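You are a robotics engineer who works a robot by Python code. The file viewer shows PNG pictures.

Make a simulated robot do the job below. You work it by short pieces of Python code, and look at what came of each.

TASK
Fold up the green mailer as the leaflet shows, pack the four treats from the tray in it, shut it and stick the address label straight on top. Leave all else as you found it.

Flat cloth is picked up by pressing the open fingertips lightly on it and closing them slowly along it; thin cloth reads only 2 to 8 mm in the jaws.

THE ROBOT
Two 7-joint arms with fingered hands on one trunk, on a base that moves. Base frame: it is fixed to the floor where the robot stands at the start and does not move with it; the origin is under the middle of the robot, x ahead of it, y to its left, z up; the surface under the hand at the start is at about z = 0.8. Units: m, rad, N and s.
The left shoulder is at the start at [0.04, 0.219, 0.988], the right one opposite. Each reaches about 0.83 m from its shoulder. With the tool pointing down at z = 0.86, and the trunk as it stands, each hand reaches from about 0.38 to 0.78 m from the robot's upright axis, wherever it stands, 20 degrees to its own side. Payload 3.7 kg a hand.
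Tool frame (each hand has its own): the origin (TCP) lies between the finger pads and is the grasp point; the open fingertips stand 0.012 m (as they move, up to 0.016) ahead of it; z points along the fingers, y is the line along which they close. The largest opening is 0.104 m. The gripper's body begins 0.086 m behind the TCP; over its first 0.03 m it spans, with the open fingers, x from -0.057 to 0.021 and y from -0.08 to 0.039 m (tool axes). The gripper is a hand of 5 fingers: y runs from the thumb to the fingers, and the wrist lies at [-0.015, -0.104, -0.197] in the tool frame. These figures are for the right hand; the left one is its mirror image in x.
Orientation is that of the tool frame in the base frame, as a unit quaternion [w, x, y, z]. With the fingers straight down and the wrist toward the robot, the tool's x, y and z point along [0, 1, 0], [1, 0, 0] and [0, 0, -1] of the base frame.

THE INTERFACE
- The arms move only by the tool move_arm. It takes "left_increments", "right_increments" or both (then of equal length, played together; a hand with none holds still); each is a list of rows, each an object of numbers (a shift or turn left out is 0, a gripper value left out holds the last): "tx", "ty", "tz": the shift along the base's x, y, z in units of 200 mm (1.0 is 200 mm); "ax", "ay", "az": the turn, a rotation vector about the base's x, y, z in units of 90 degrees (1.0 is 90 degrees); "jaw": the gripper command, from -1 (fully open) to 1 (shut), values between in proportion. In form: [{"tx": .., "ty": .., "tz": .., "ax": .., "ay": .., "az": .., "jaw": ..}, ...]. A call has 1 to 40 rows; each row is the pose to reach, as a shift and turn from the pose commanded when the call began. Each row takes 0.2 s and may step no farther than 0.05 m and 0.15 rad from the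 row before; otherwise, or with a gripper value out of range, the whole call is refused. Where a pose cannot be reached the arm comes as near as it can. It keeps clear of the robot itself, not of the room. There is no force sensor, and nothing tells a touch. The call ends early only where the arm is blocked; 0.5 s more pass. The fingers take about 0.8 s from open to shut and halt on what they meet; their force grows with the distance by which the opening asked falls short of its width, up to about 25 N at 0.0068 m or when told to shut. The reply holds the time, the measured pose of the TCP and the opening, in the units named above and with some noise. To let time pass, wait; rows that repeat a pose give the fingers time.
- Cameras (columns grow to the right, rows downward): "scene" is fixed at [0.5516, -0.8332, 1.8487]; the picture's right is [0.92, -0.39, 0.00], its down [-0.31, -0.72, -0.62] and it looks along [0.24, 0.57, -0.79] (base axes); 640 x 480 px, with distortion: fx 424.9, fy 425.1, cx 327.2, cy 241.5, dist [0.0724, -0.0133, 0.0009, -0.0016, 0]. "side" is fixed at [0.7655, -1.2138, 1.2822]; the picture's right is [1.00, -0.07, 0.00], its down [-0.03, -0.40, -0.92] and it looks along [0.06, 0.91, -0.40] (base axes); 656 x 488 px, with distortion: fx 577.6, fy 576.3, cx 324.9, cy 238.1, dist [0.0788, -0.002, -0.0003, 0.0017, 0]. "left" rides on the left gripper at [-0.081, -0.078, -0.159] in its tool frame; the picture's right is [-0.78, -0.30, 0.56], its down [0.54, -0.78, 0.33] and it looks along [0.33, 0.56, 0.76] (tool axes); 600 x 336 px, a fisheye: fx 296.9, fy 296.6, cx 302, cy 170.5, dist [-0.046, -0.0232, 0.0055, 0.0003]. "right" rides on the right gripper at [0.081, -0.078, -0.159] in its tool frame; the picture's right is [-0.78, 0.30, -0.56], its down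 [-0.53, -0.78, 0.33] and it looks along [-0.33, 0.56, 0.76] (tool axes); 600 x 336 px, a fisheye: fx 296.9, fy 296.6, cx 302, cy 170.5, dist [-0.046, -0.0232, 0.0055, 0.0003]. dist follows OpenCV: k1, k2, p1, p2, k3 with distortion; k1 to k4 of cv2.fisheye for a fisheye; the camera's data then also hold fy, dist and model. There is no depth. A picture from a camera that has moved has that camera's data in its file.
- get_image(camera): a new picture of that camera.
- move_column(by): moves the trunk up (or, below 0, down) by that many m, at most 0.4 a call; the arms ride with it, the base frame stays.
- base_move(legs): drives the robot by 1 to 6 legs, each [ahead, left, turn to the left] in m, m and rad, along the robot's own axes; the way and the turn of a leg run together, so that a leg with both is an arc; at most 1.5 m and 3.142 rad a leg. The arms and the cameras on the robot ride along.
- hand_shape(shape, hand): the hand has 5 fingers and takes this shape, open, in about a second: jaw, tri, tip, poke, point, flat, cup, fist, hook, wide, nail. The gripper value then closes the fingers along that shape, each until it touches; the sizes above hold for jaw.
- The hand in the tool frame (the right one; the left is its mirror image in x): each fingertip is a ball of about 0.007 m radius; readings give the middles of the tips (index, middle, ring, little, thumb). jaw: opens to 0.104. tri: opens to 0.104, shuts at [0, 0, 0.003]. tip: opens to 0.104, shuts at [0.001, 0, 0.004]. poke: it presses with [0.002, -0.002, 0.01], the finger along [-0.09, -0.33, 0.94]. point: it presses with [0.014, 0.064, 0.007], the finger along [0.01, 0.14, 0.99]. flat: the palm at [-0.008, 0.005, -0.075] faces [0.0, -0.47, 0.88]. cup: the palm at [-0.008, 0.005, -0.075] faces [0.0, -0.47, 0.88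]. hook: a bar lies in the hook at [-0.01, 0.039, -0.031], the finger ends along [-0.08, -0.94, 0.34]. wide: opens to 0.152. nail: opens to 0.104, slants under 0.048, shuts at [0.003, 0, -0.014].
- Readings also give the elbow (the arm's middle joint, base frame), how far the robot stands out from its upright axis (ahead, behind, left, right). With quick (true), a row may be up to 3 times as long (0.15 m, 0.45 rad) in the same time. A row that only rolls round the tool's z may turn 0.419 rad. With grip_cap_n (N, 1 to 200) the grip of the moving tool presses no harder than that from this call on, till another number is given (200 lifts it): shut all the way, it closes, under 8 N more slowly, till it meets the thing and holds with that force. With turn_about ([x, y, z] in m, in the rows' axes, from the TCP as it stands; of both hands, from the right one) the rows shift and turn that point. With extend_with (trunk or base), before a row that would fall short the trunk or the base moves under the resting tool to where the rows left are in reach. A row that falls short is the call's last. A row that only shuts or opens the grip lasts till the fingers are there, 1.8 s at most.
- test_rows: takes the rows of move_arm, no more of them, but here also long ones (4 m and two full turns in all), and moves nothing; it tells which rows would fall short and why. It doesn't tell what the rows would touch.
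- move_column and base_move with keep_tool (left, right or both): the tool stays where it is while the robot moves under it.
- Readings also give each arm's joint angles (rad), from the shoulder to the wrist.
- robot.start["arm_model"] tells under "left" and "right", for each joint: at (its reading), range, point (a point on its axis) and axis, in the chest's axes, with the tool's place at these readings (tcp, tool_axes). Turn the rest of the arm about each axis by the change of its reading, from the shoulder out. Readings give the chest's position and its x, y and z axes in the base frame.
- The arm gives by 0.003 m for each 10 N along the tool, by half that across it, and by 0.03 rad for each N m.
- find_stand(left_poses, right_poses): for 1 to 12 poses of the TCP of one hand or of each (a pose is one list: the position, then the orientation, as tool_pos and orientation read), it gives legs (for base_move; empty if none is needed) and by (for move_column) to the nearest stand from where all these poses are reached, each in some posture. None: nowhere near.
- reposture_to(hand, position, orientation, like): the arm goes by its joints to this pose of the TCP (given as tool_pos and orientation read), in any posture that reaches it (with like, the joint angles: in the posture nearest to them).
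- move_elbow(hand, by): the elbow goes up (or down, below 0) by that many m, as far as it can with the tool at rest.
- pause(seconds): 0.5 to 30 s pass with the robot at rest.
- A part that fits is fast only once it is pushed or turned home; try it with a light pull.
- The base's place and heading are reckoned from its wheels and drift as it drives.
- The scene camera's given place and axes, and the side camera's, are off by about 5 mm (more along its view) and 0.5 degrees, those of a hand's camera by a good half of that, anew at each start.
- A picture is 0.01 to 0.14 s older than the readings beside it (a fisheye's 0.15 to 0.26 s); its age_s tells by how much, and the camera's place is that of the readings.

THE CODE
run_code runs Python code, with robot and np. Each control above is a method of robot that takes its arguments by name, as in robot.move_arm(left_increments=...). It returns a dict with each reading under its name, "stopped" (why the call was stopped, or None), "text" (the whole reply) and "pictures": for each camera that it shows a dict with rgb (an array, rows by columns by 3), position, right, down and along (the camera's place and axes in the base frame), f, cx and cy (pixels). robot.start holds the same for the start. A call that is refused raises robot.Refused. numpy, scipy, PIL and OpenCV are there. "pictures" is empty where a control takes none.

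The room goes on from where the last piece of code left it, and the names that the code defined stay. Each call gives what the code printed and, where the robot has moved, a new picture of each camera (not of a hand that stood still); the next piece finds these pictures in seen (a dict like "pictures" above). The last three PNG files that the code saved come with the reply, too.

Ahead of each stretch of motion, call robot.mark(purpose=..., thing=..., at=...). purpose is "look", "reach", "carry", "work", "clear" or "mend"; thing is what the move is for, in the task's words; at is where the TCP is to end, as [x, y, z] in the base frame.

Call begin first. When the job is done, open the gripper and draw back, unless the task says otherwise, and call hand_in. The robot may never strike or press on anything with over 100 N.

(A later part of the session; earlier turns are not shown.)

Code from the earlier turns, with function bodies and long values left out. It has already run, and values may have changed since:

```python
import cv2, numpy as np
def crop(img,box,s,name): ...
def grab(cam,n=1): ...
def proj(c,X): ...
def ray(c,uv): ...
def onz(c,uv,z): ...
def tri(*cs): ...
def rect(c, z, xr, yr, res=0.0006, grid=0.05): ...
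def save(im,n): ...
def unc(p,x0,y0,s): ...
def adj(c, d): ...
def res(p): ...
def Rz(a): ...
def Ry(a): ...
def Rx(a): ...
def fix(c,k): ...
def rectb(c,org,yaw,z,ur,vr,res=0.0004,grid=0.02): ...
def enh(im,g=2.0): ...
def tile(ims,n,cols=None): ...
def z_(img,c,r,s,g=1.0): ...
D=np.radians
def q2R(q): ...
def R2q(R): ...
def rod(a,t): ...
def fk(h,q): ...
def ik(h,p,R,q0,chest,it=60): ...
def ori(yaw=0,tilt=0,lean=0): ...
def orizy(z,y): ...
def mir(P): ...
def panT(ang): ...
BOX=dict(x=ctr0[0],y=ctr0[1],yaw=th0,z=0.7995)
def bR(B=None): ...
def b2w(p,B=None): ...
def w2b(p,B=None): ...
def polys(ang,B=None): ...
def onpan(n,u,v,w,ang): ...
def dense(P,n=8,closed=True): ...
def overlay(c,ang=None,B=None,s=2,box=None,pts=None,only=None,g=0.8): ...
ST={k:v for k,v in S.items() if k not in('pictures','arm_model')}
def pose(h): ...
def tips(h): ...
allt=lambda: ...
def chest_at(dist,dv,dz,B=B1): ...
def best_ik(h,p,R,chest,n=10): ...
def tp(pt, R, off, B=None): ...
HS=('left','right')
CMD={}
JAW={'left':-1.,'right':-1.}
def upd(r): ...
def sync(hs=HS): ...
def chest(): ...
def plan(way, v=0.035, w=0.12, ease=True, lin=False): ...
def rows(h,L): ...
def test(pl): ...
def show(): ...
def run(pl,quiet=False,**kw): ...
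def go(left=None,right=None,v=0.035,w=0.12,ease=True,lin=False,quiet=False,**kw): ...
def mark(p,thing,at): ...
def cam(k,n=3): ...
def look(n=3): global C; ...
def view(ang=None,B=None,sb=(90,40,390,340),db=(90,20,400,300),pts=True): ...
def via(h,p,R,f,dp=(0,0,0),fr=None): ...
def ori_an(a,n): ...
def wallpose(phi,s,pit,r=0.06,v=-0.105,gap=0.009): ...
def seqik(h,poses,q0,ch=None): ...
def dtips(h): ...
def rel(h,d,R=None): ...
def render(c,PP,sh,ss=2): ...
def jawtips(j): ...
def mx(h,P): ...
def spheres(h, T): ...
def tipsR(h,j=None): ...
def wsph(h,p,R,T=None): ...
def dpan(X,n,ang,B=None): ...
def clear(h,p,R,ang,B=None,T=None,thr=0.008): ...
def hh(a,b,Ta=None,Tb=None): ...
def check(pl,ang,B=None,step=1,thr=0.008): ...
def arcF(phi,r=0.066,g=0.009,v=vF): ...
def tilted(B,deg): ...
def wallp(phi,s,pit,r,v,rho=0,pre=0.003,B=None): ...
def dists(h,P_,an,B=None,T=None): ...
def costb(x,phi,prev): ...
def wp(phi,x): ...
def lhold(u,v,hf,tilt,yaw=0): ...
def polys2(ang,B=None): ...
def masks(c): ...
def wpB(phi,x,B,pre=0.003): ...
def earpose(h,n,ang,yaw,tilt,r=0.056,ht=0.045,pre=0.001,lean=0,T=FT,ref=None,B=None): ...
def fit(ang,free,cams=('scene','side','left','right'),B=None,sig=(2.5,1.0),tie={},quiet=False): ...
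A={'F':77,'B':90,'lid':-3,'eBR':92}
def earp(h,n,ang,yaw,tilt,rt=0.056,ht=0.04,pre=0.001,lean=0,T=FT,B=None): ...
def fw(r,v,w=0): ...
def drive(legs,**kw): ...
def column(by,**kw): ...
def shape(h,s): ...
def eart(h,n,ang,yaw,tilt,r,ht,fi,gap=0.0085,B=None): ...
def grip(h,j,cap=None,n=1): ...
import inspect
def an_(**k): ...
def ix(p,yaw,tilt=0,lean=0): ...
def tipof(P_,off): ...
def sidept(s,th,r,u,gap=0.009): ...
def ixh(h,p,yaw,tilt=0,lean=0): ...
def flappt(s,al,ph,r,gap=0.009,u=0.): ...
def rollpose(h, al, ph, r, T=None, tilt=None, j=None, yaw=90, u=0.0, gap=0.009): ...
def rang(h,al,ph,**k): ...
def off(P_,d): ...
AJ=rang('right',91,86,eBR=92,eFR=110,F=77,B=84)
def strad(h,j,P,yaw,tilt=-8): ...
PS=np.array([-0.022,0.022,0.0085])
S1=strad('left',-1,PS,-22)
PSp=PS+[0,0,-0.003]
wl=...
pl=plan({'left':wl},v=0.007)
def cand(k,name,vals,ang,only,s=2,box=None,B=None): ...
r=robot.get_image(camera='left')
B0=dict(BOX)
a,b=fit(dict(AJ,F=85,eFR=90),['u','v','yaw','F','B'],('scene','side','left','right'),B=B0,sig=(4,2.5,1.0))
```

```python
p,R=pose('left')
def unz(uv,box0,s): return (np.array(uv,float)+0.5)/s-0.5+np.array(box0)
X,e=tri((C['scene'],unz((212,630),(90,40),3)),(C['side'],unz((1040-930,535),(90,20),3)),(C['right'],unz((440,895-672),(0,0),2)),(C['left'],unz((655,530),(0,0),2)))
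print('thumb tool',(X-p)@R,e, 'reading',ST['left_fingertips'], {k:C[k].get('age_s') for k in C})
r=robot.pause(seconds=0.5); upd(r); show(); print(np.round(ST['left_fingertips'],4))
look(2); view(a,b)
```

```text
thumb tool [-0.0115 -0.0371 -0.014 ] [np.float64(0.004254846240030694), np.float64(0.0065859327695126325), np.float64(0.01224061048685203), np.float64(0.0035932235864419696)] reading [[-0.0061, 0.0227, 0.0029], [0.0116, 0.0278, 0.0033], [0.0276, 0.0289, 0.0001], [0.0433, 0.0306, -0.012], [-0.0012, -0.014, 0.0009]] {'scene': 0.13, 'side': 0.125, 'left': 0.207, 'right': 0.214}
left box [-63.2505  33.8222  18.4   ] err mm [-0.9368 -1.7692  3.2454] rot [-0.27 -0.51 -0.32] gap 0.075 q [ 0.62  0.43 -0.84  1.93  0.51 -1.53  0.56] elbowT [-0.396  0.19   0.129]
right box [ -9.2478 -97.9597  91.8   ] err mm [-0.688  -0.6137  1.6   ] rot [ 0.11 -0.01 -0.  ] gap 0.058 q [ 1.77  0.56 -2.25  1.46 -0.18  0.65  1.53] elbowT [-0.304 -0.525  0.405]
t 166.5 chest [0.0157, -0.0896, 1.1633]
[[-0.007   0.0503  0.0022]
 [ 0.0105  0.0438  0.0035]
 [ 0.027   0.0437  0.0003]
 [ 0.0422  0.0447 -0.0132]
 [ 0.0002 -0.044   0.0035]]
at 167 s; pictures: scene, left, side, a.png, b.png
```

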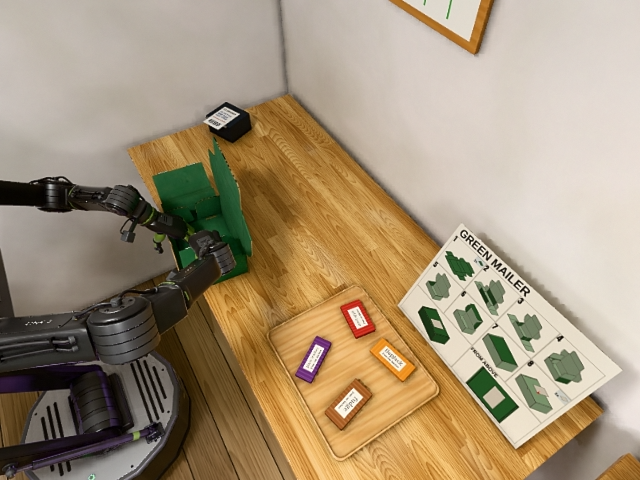

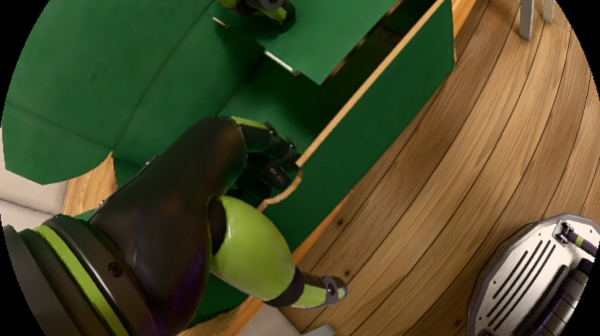

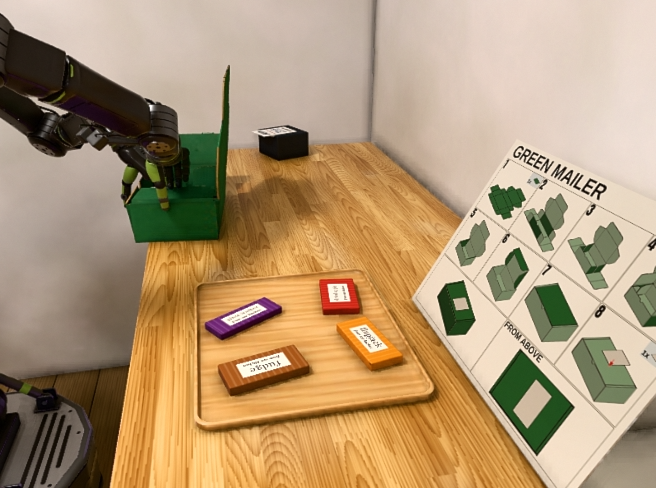

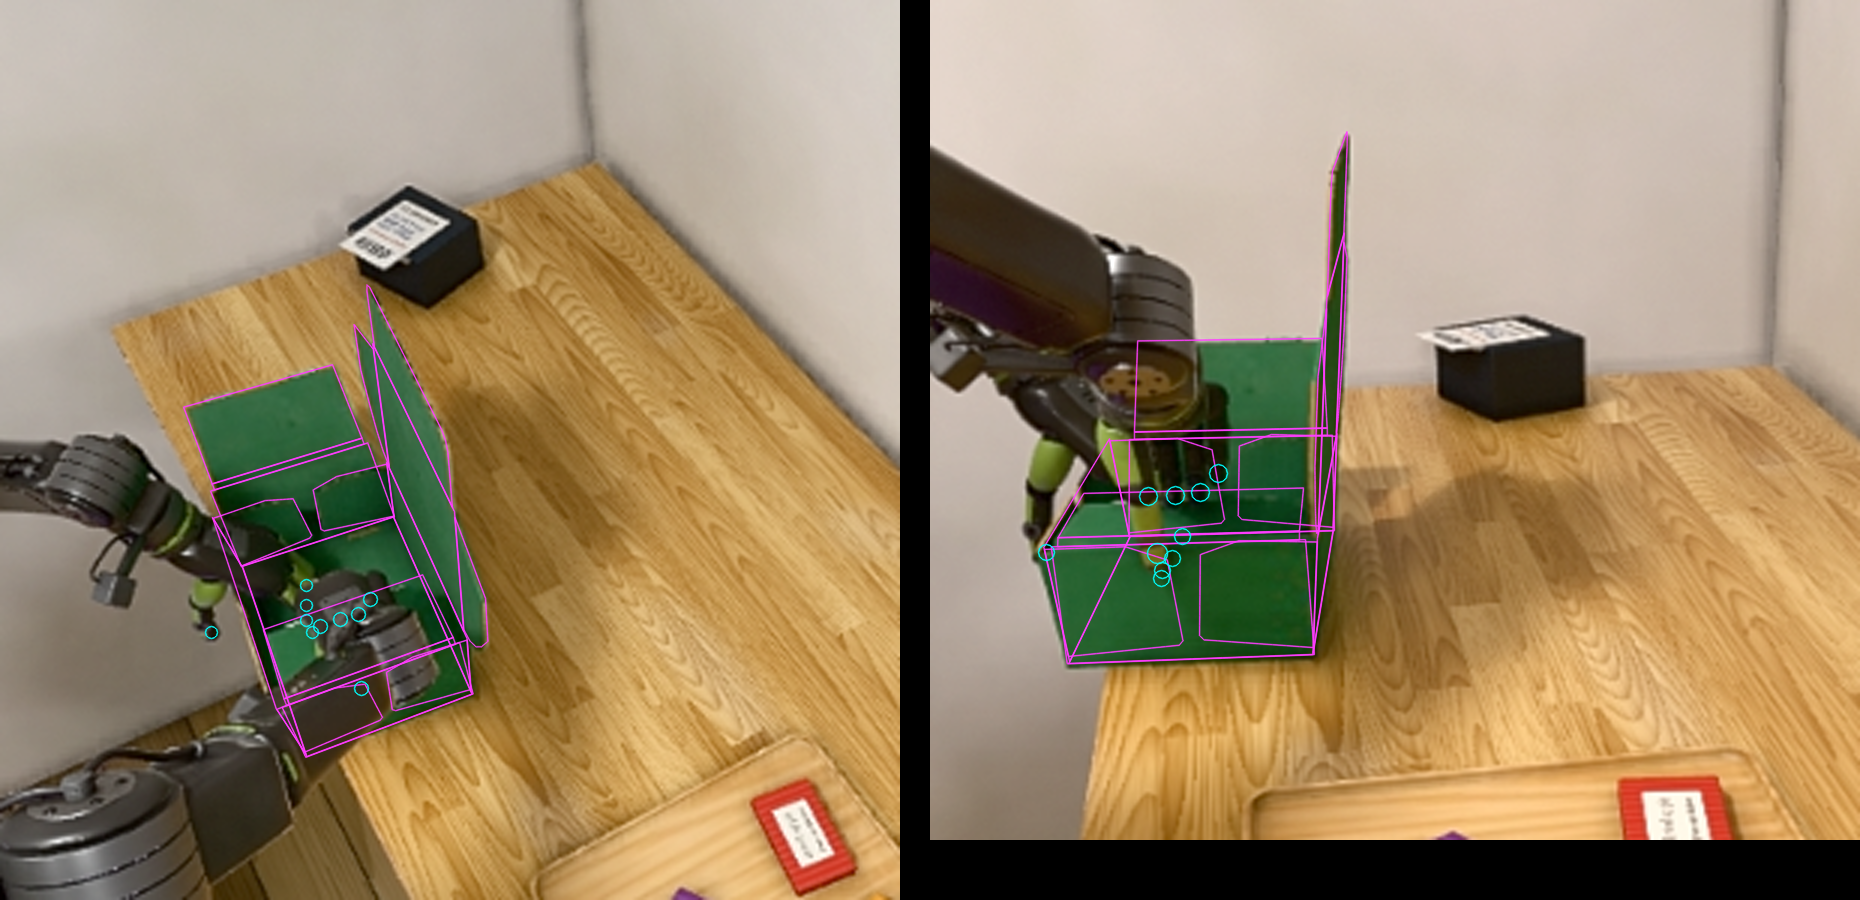

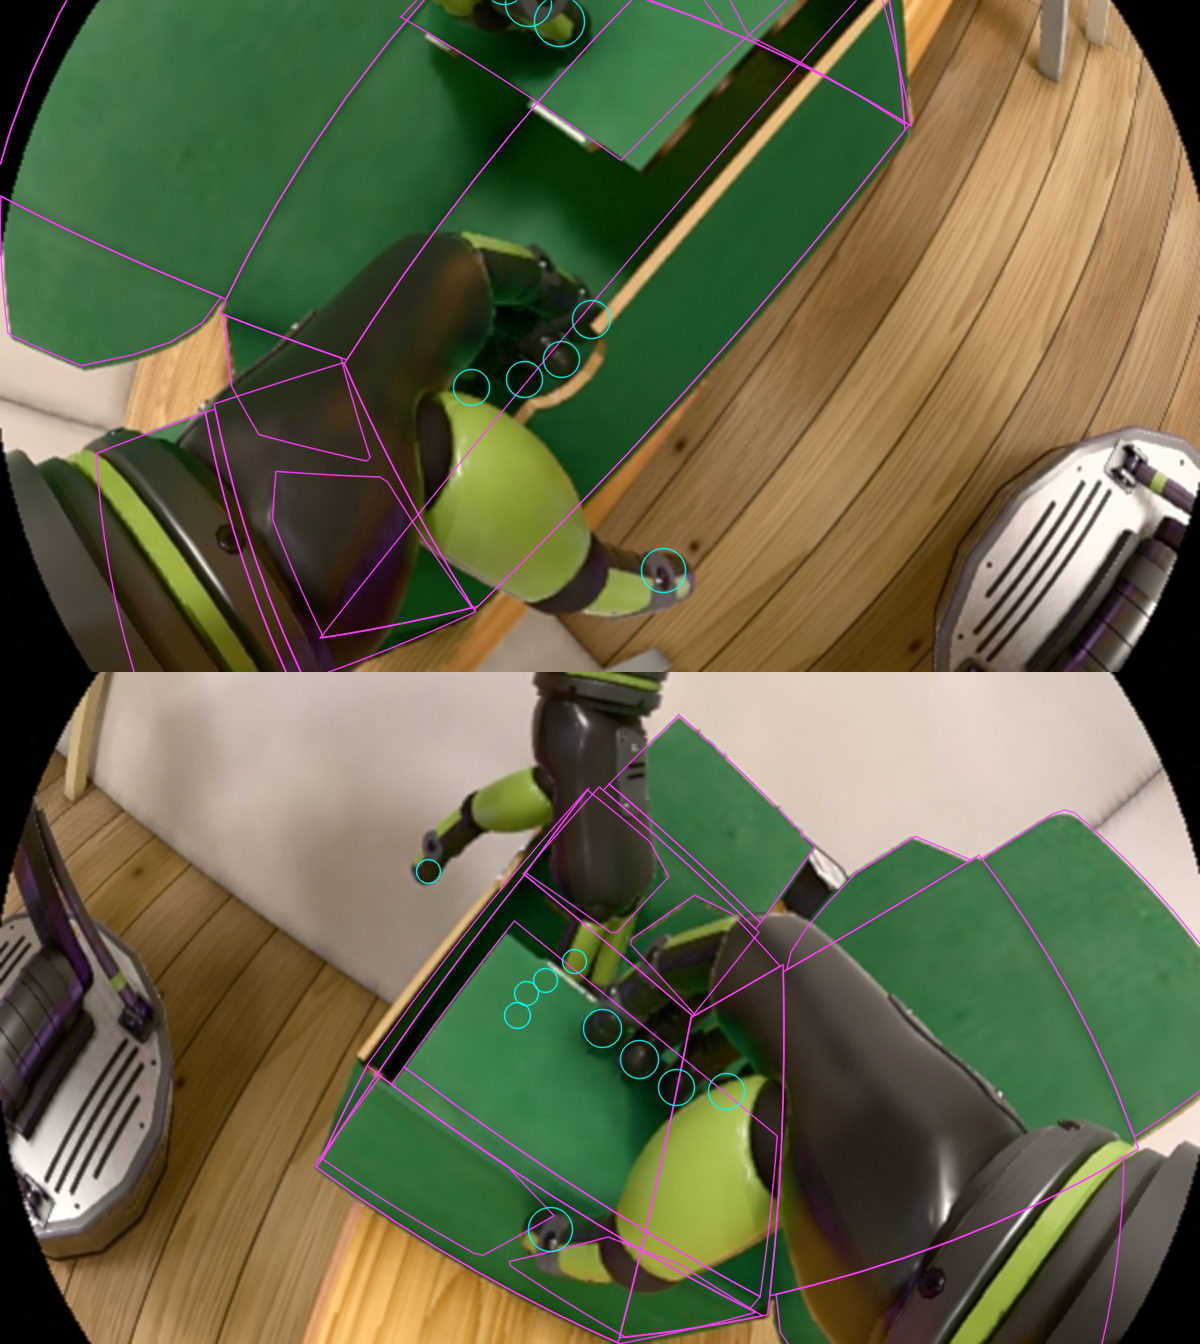

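```python
BOX.update(b); A.update(F=83,B=84,oL=50)
print('R tips',(w2b(tips('right'))*1000).round(0),'L tips',(w2b(tips('left'))*1000).round(0))
pL,RL=CMD['left']; piv=pL+RL@np.array([0.002,0.046,0.003]); print('piv',w2b(piv))
def swing(h,base,piv,dyaw,d):
    Q=Rz(D(dyaw)); return (piv+Q@(base[0]-piv)+bR()@np.array(d,float),Q@base[1])
b0=(pL,RL)
wl=[swing('left',b0,piv,0,[0.002,0,0.006]),swing('left',b0,piv,0,[0.009,0.002,0.005]),swing('left',b0,piv,0,[0.010,0.002,-0.0015]),swing('left',b0,piv,-8,[0.010,0.002,-0.0015]),swing('left',b0,piv,-16,[0.010,0.002,-0.0015])]
print([hh(w,CMD['right']) for w in wl], clear('left',*wl[-1],rang('right',90,90,F=89),None,None,0.015))
pl=plan({'left':wl},v=0.008,w=0.07); r=test(pl)
mark('work','front wall of the green mailer: hold it upright',wl[-1][0]); run(pl)
look(2); a,b=fit(rang('right',91,90,F=87,eFR=90,eBR=90),['u','v','yaw','B'],('scene','side','left','right'))
tile([cand(k,'F',[80,85,90],AJ,['F'],B=b) for k in HS],'b.png',1)
tile([z_(C['right']['rgb'],(215,170),110,4,0.7),z_(C['side']['rgb'],(150,170),110,4,0.7)],'c.png')
```

```text
R tips [[ -28.  -64.   96.]
 [ -10.  -65.   97.]
 [   8.  -68.   99.]
 [  21.  -67.  112.]
 [ -13. -136.   80.]] L tips [[ -38.    4.   10.]
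 [ -40.   23.    9.]
 [ -34.   38.   12.]
 [ -27.   52.   26.]
 [-126.   38.   21.]]
piv [-0.0391  0.0159  0.0058]
['palm/f0 56', 'palm/f0 56', 'palm/f0 57', 'palm/f0 59', 'palm/f0 62'] ['base-f1 -5', 'F-th -0', 'table-f1 -2']
TEST 8 rows: every row is in reach
left fingertips at the last pose, as now bent (base frame): [[0.501, 0.026, 0.806], [0.504, 0.045, 0.807], [0.512, 0.059, 0.81], [0.522, 0.07, 0.823], [0.423, 0.08, 0.819]]
left box [-65.7626  38.1827  18.8   ] err mm [ 2.4465 -2.2942  5.1454] rot [-0.21 -0.72 -0.08] gap 0.0719 q [ 0.67  0.49 -0.83  1.84  0.72 -1.4   0.23] elbowT [-0.387  0.208  0.145]
right box [ -17.2439 -101.3071   91.7   ] err mm [-0.4347 -0.8838  1.5   ] rot [ 0.11  0.   -0.  ] gap 0.0579 q [ 1.77  0.56 -2.25  1.46 -0.18  0.65  1.53] elbowT [-0.304 -0.525  0.405]
t 168.6 chest [0.016, -0.0898, 1.1633]
cost 126 {'B': '84.4(0)'} T mm [ -86.9 -114.9    0. ] yaw -6.10 pitch 0.0 roll 0.0
at 169 s; pictures: scene, left, side, b.png, c.png
```

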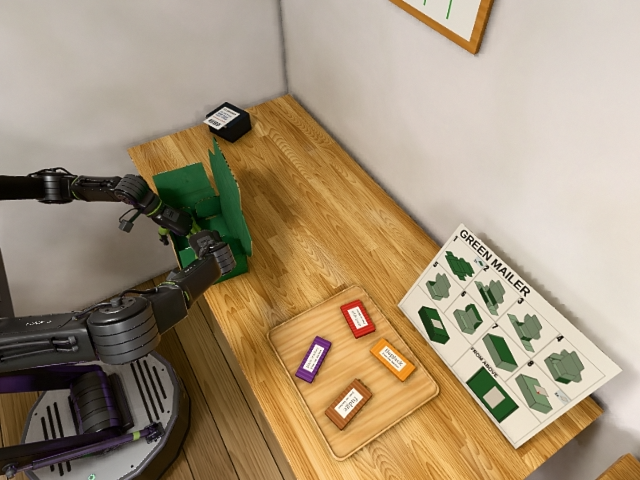

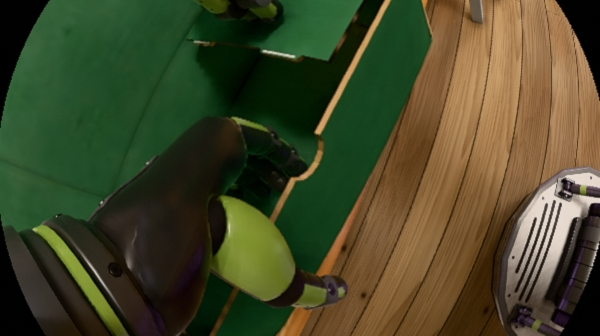

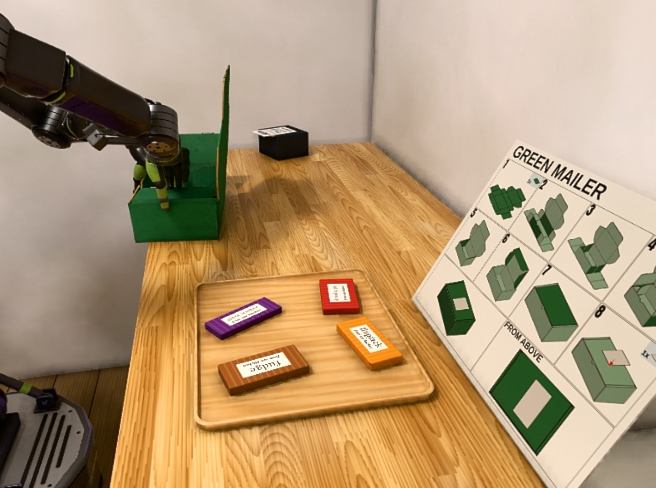

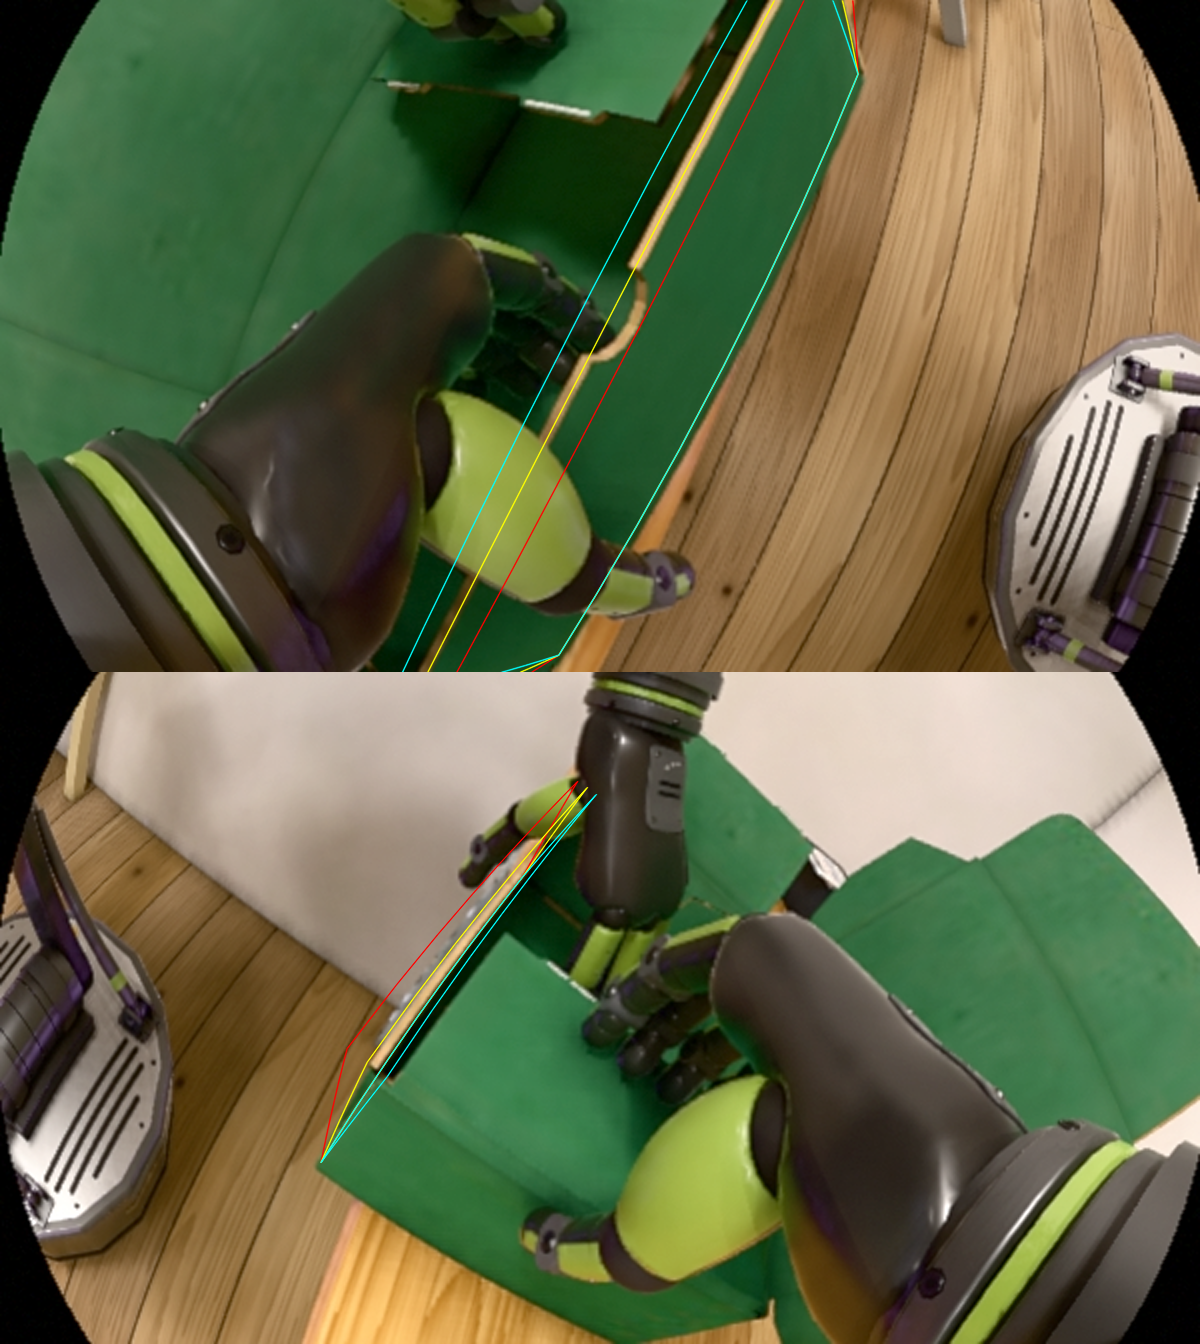

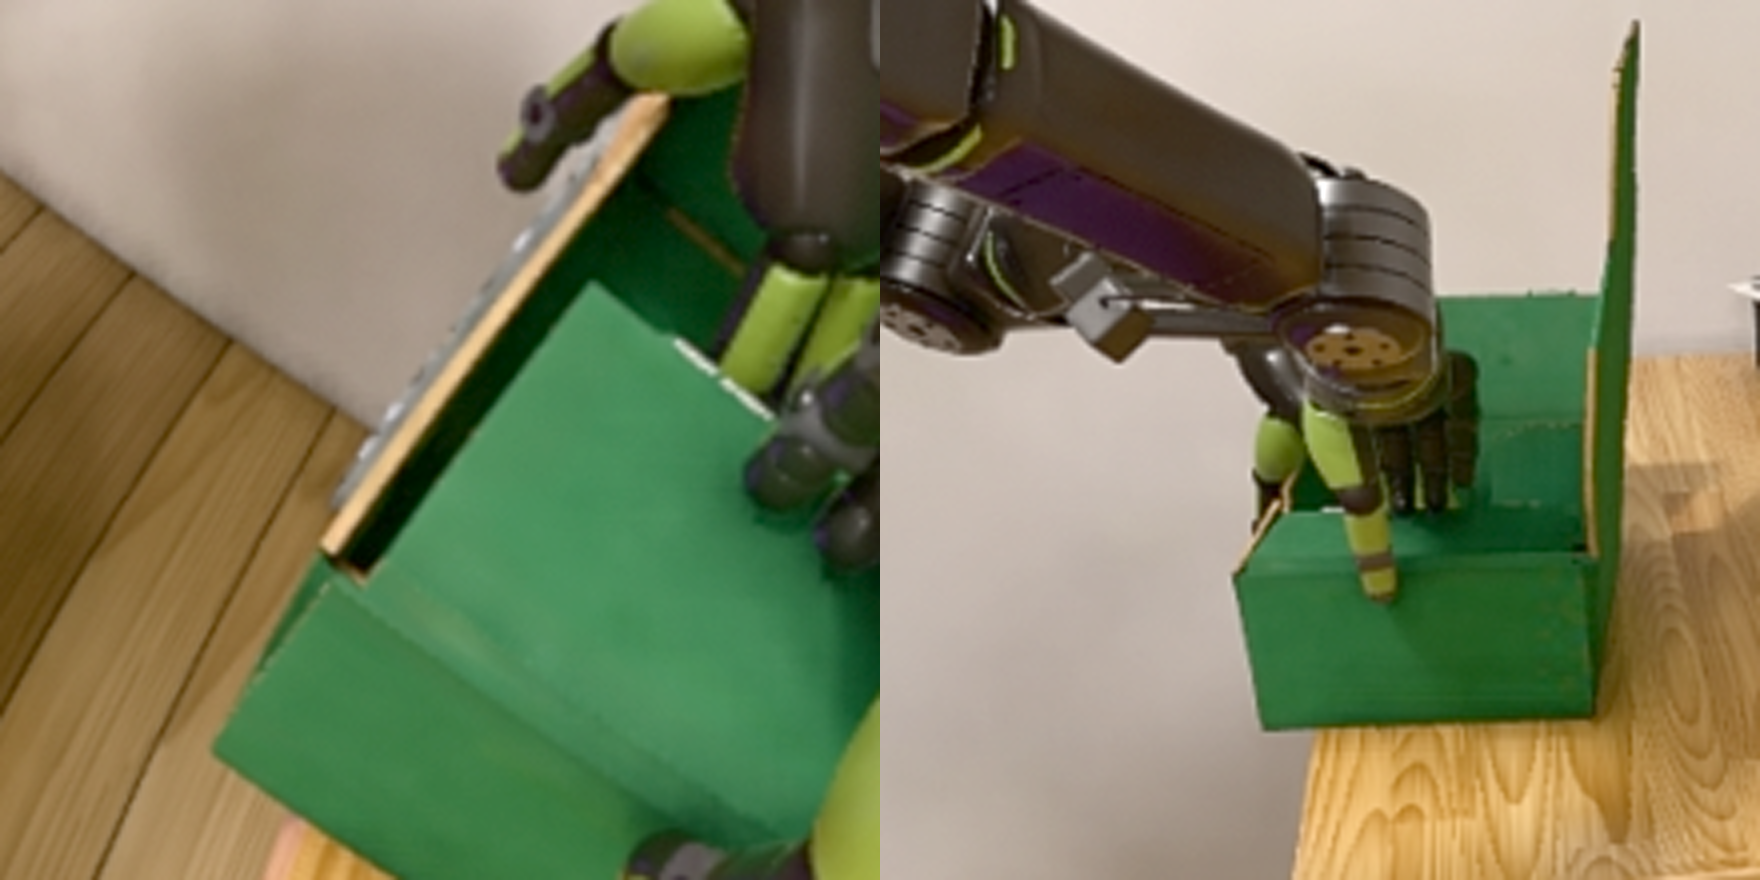

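```python
go(left=[swing('left',b0,piv,-21,[0.010,0.002,-0.0015])],w=0.06,quiet=True)
def jawpose(h,Fd,Fh,tilt,j,yaw=90,u=-0.016):
    s=1 if h=='left' else -1; JT=jawtips(j)
    return tp([u,s*(0.1285+Fd),Fh],ori(-s*yaw,tilt),mx(h,(JT[0]+JT[1])/2))+(j,)
jR=JAW['right']; print(jR, w2b(CMD['right'][0]))
PA=jawpose('right',-0.0645,0.084,11.5,jR,94,-0.018); print(w2b(PA[0]))
mark('work','right inner side flap of the green mailer',PA[0])
go(right=[PA],v=0.008); print((w2b(tips('right'))*1000).round(0))
look(2); tile([cand(k,'F',[80,85,90],AJ,['F']) for k in HS],'b.png',1)
```

```text
-0.1613294779840031 [-0.0168 -0.1004  0.0902]
[-0.0179 -0.1013  0.0802]
left box [-65.5462  41.1765  18.9   ] err mm [ 0.544  -2.6237  5.2454] rot [-0.52 -1.02  0.19] gap 0.0734 q [ 0.68  0.51 -0.83  1.82  0.78 -1.37  0.13] elbowT [-0.385  0.213  0.149]
right box [ -18.4896 -102.4596   81.2   ] err mm [-0.5897 -1.1883  0.9802] rot [ 0.23  0.08 -0.11] gap 0.0578 q [ 1.78  0.55 -2.29  1.48 -0.19  0.61  1.58] elbowT [-0.303 -0.518  0.405]
t 170.4 chest [0.0158, -0.0895, 1.1633]
[[ -28.  -65.   84.]
 [ -10.  -66.   85.]
 [   8.  -70.   87.]
 [  23.  -70.   99.]
 [ -16. -136.   71.]]
at 170 s; pictures: scene, right, left, side, b.png
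```

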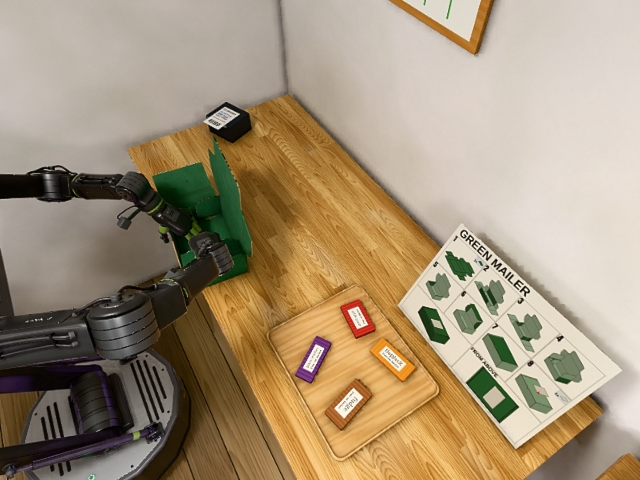

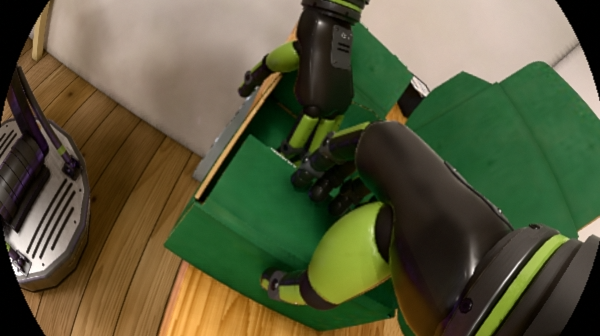

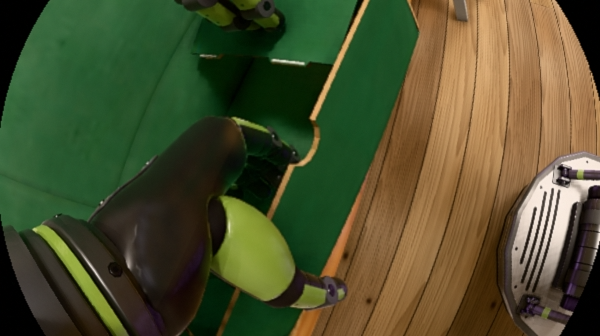

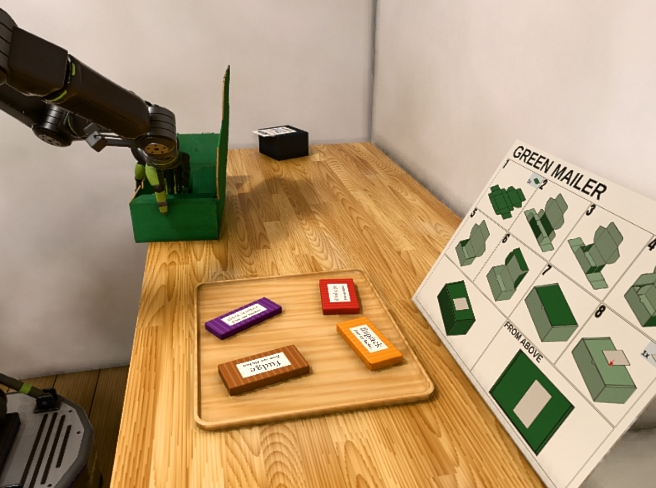

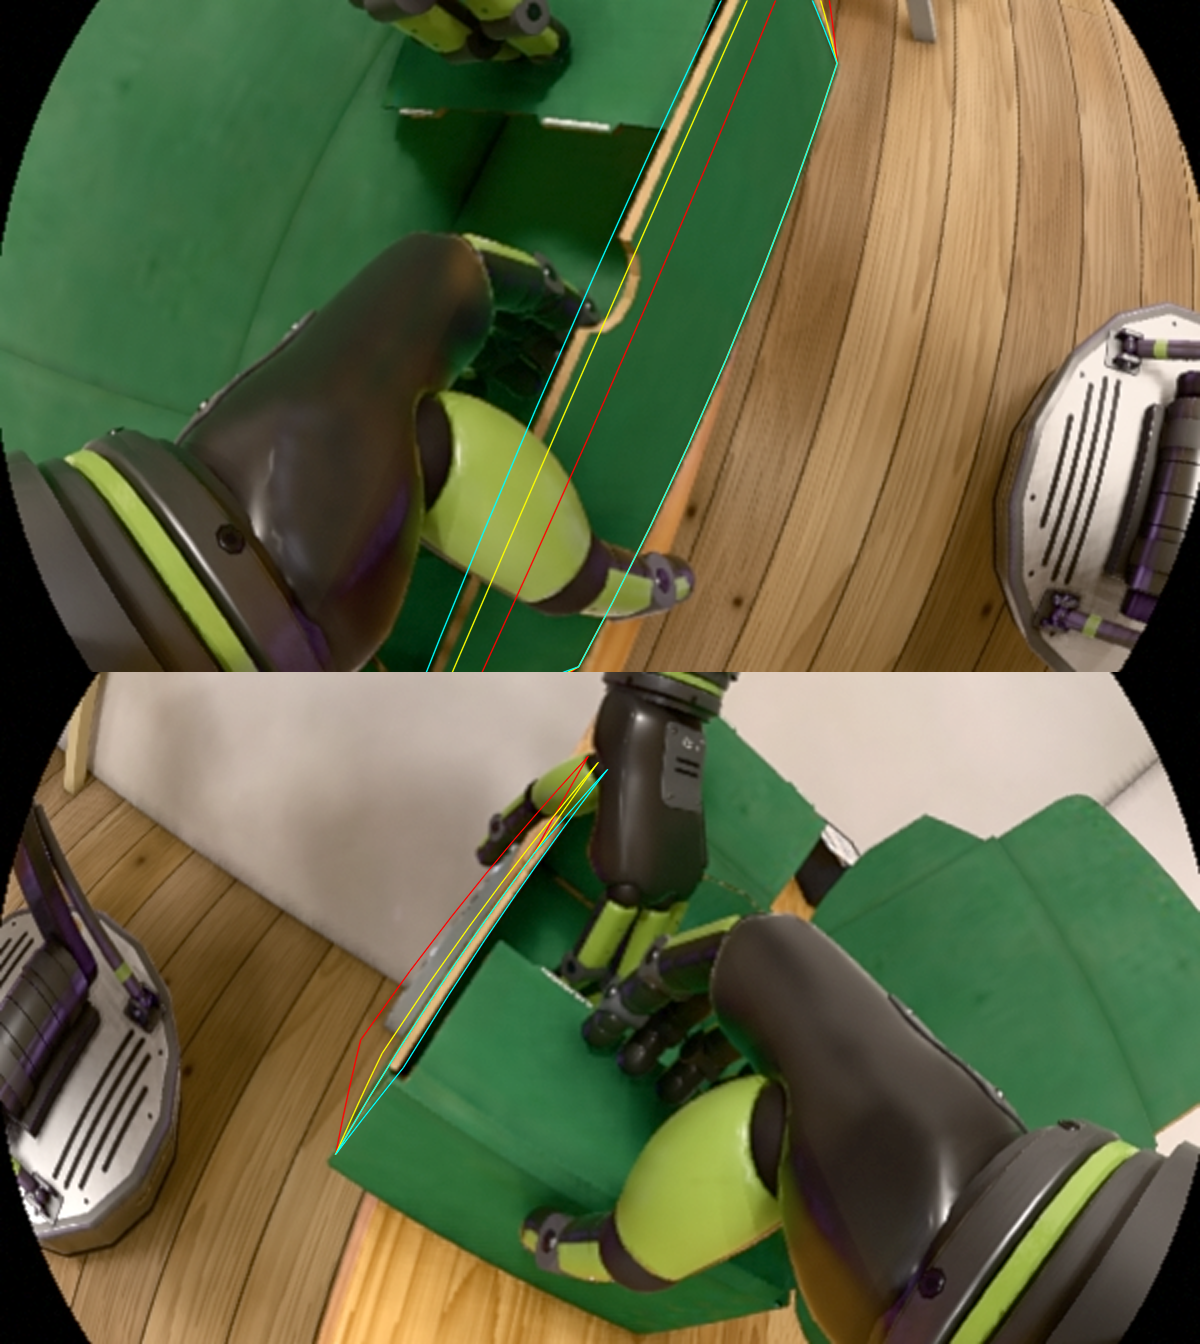

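```python
def zerr(h): return (pose(h)[0]-CMD[h][0])[2]
for P_ in (jawpose('right',-0.0640,0.068,10,jR,92,-0.017),jawpose('right',-0.0635,0.052,8.5,jR,90,-0.016)):
    go(right=[P_],v=0.009,quiet=True); print('zerr',zerr('right'))
    if zerr('right')>0.005: break
show(); print((w2b(tips('right'))*1000).round(0))
look(2); view(rang('right',90,128,F=88,eFR=90,eBR=90))
```

```text
zerr 0.0013054592356428474
zerr 0.002528786826513696
left box [-65.3541  40.9689  19.1   ] err mm [ 0.7361 -2.8313  5.4454] rot [-0.52 -1.03  0.3 ] gap 0.0735 q [ 0.68  0.51 -0.83  1.82  0.78 -1.36  0.13] elbowT [-0.385  0.213  0.149]
right box [ -19.8041 -102.8088   52.7   ] err mm [-1.3041 -0.4744  2.5288] rot [0.33 0.05 0.08] gap 0.0603 q [ 1.76  0.51 -2.33  1.49 -0.2   0.5   1.61] elbowT [-0.295 -0.512  0.404]
t 172.2 chest [0.0157, -0.0896, 1.1633]
[[ -25.  -65.   55.]
 [  -9.  -66.   56.]
 [   8.  -66.   58.]
 [  24.  -65.   71.]
 [ -20. -140.   44.]]
at 172 s; pictures: scene, right, side, a.png, b.png
```

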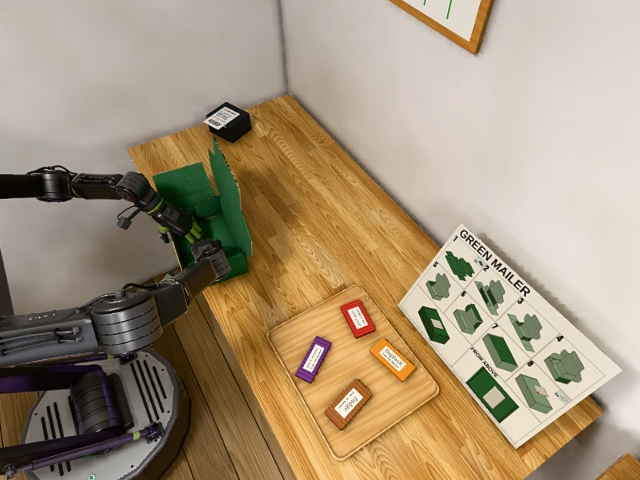

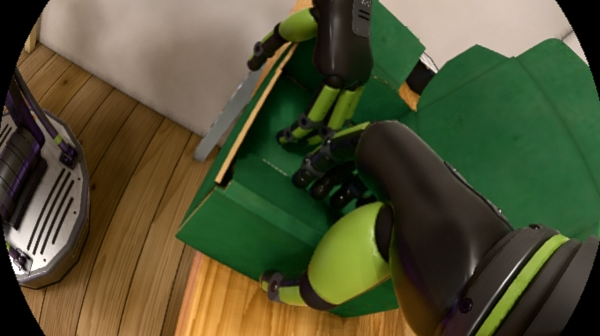

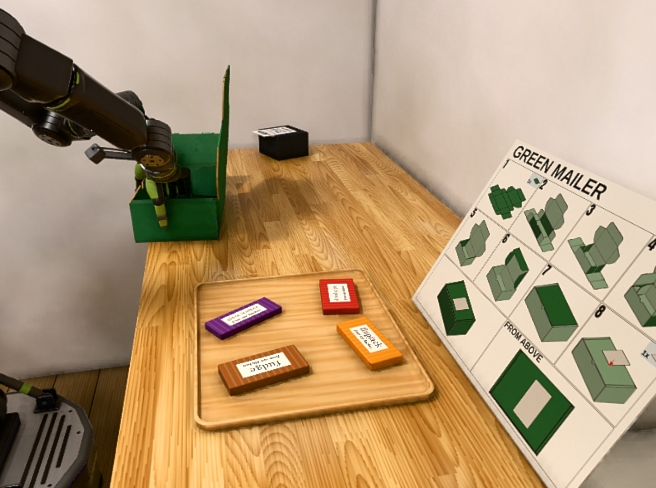

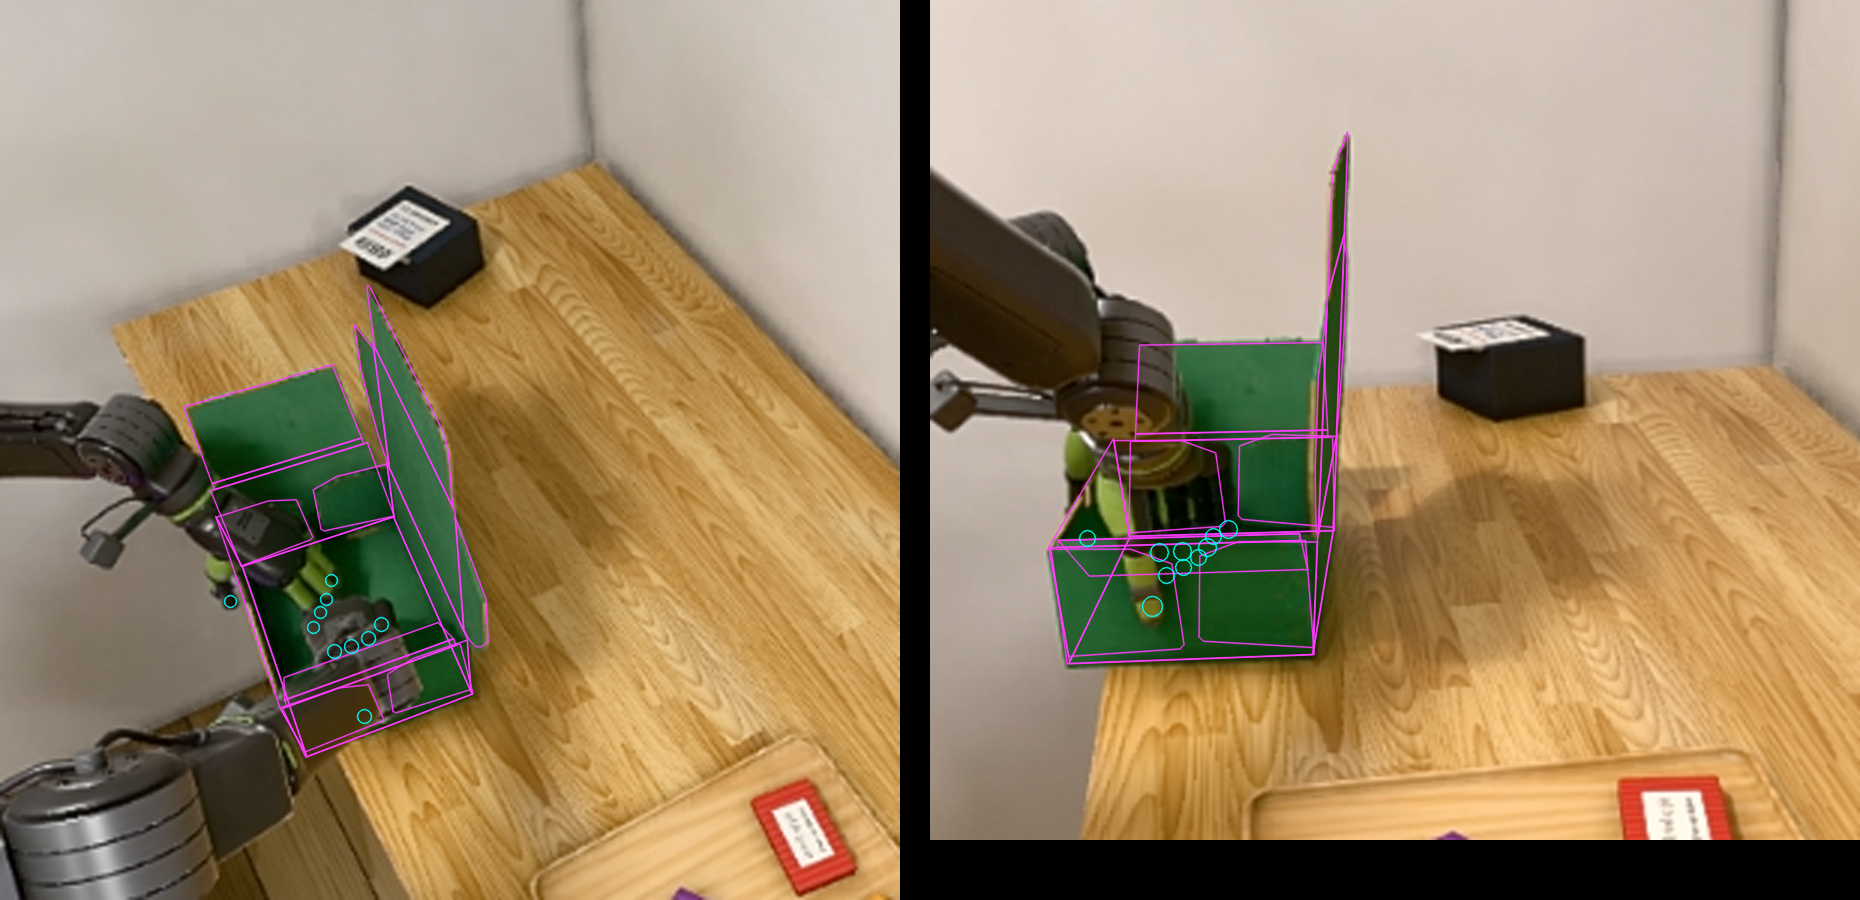

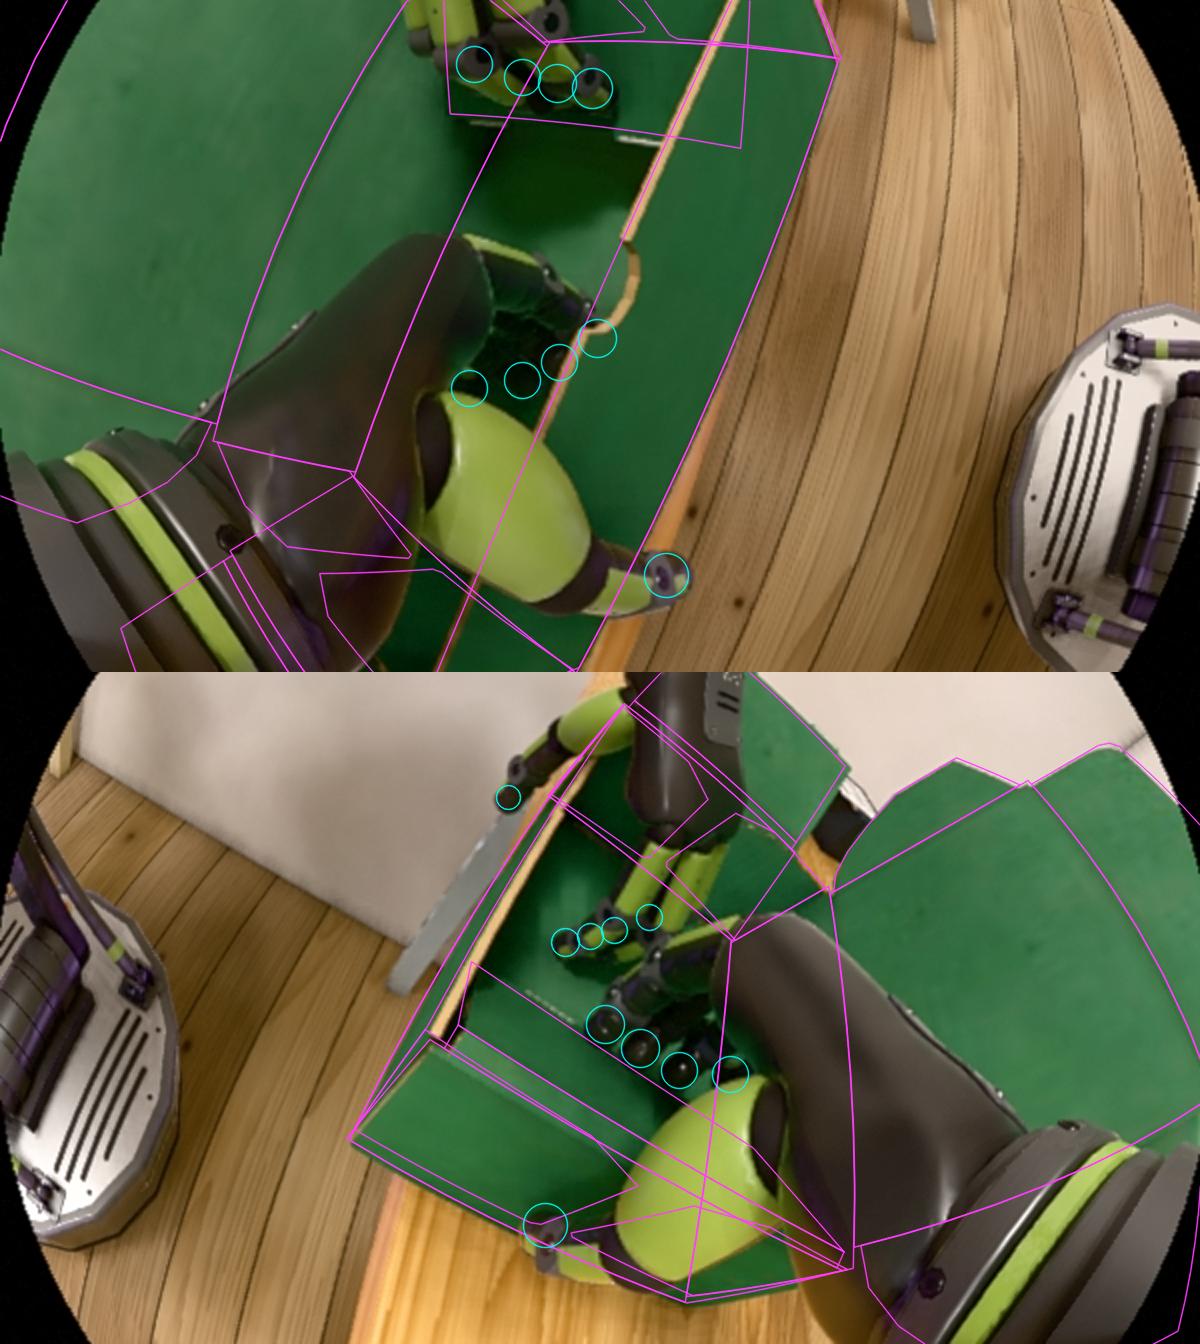

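```python
W2=[jawpose('right',-0.0470,0.044,5.5,0.2,90,-0.014),jawpose('right',-0.0293,0.038,2.5,0.55,90,-0.013),jawpose('right',-0.0160,0.035,0,0.82,90,-0.012)]
W2=[off(w,[0,0.001,0]) for w in W2]
mark('work','right inner side flap of the green mailer',W2[-1][0])
pl=plan({'right':W2},v=0.0045); print(len(pl['right'])); run(pl,grip_cap_n=12); print((w2b(tips('right'))*1000).round(0))
look(2); view(rang('right',90,178,F=88,eFR=90,eBR=90))
tile([z_(C['right']['rgb'],(260,200),110,4,0.7),z_(C['left']['rgb'],(320,60),110,4,0.6)],'c.png')
```

```text
7
left box [-64.2472  41.126   19.    ] err mm [ 1.843  -2.6742  5.3454] rot [-0.63 -1.07  0.2 ] gap 0.0731 q [ 0.7   0.51 -0.84  1.82  0.79 -1.36  0.14] elbowT [-0.381  0.212  0.148]
right box [ -16.0582 -124.8709   38.    ] err mm [-1.5582 -1.6909 -0.955 ] rot [0.   0.23 0.07] gap 0.0355 q [ 1.79  0.48 -2.35  1.48 -0.46  0.54  1.87] elbowT [-0.294 -0.501  0.41 ]
t 174.2 chest [0.017, -0.0896, 1.1592]
[[ -22.  -99.   34.]
 [  -5.  -99.   34.]
 [  12.  -99.   37.]
 [  27. -102.   51.]
 [ -16. -142.   37.]]
at 175 s; pictures: scene, right, side, a.png, b.png, c.png
```

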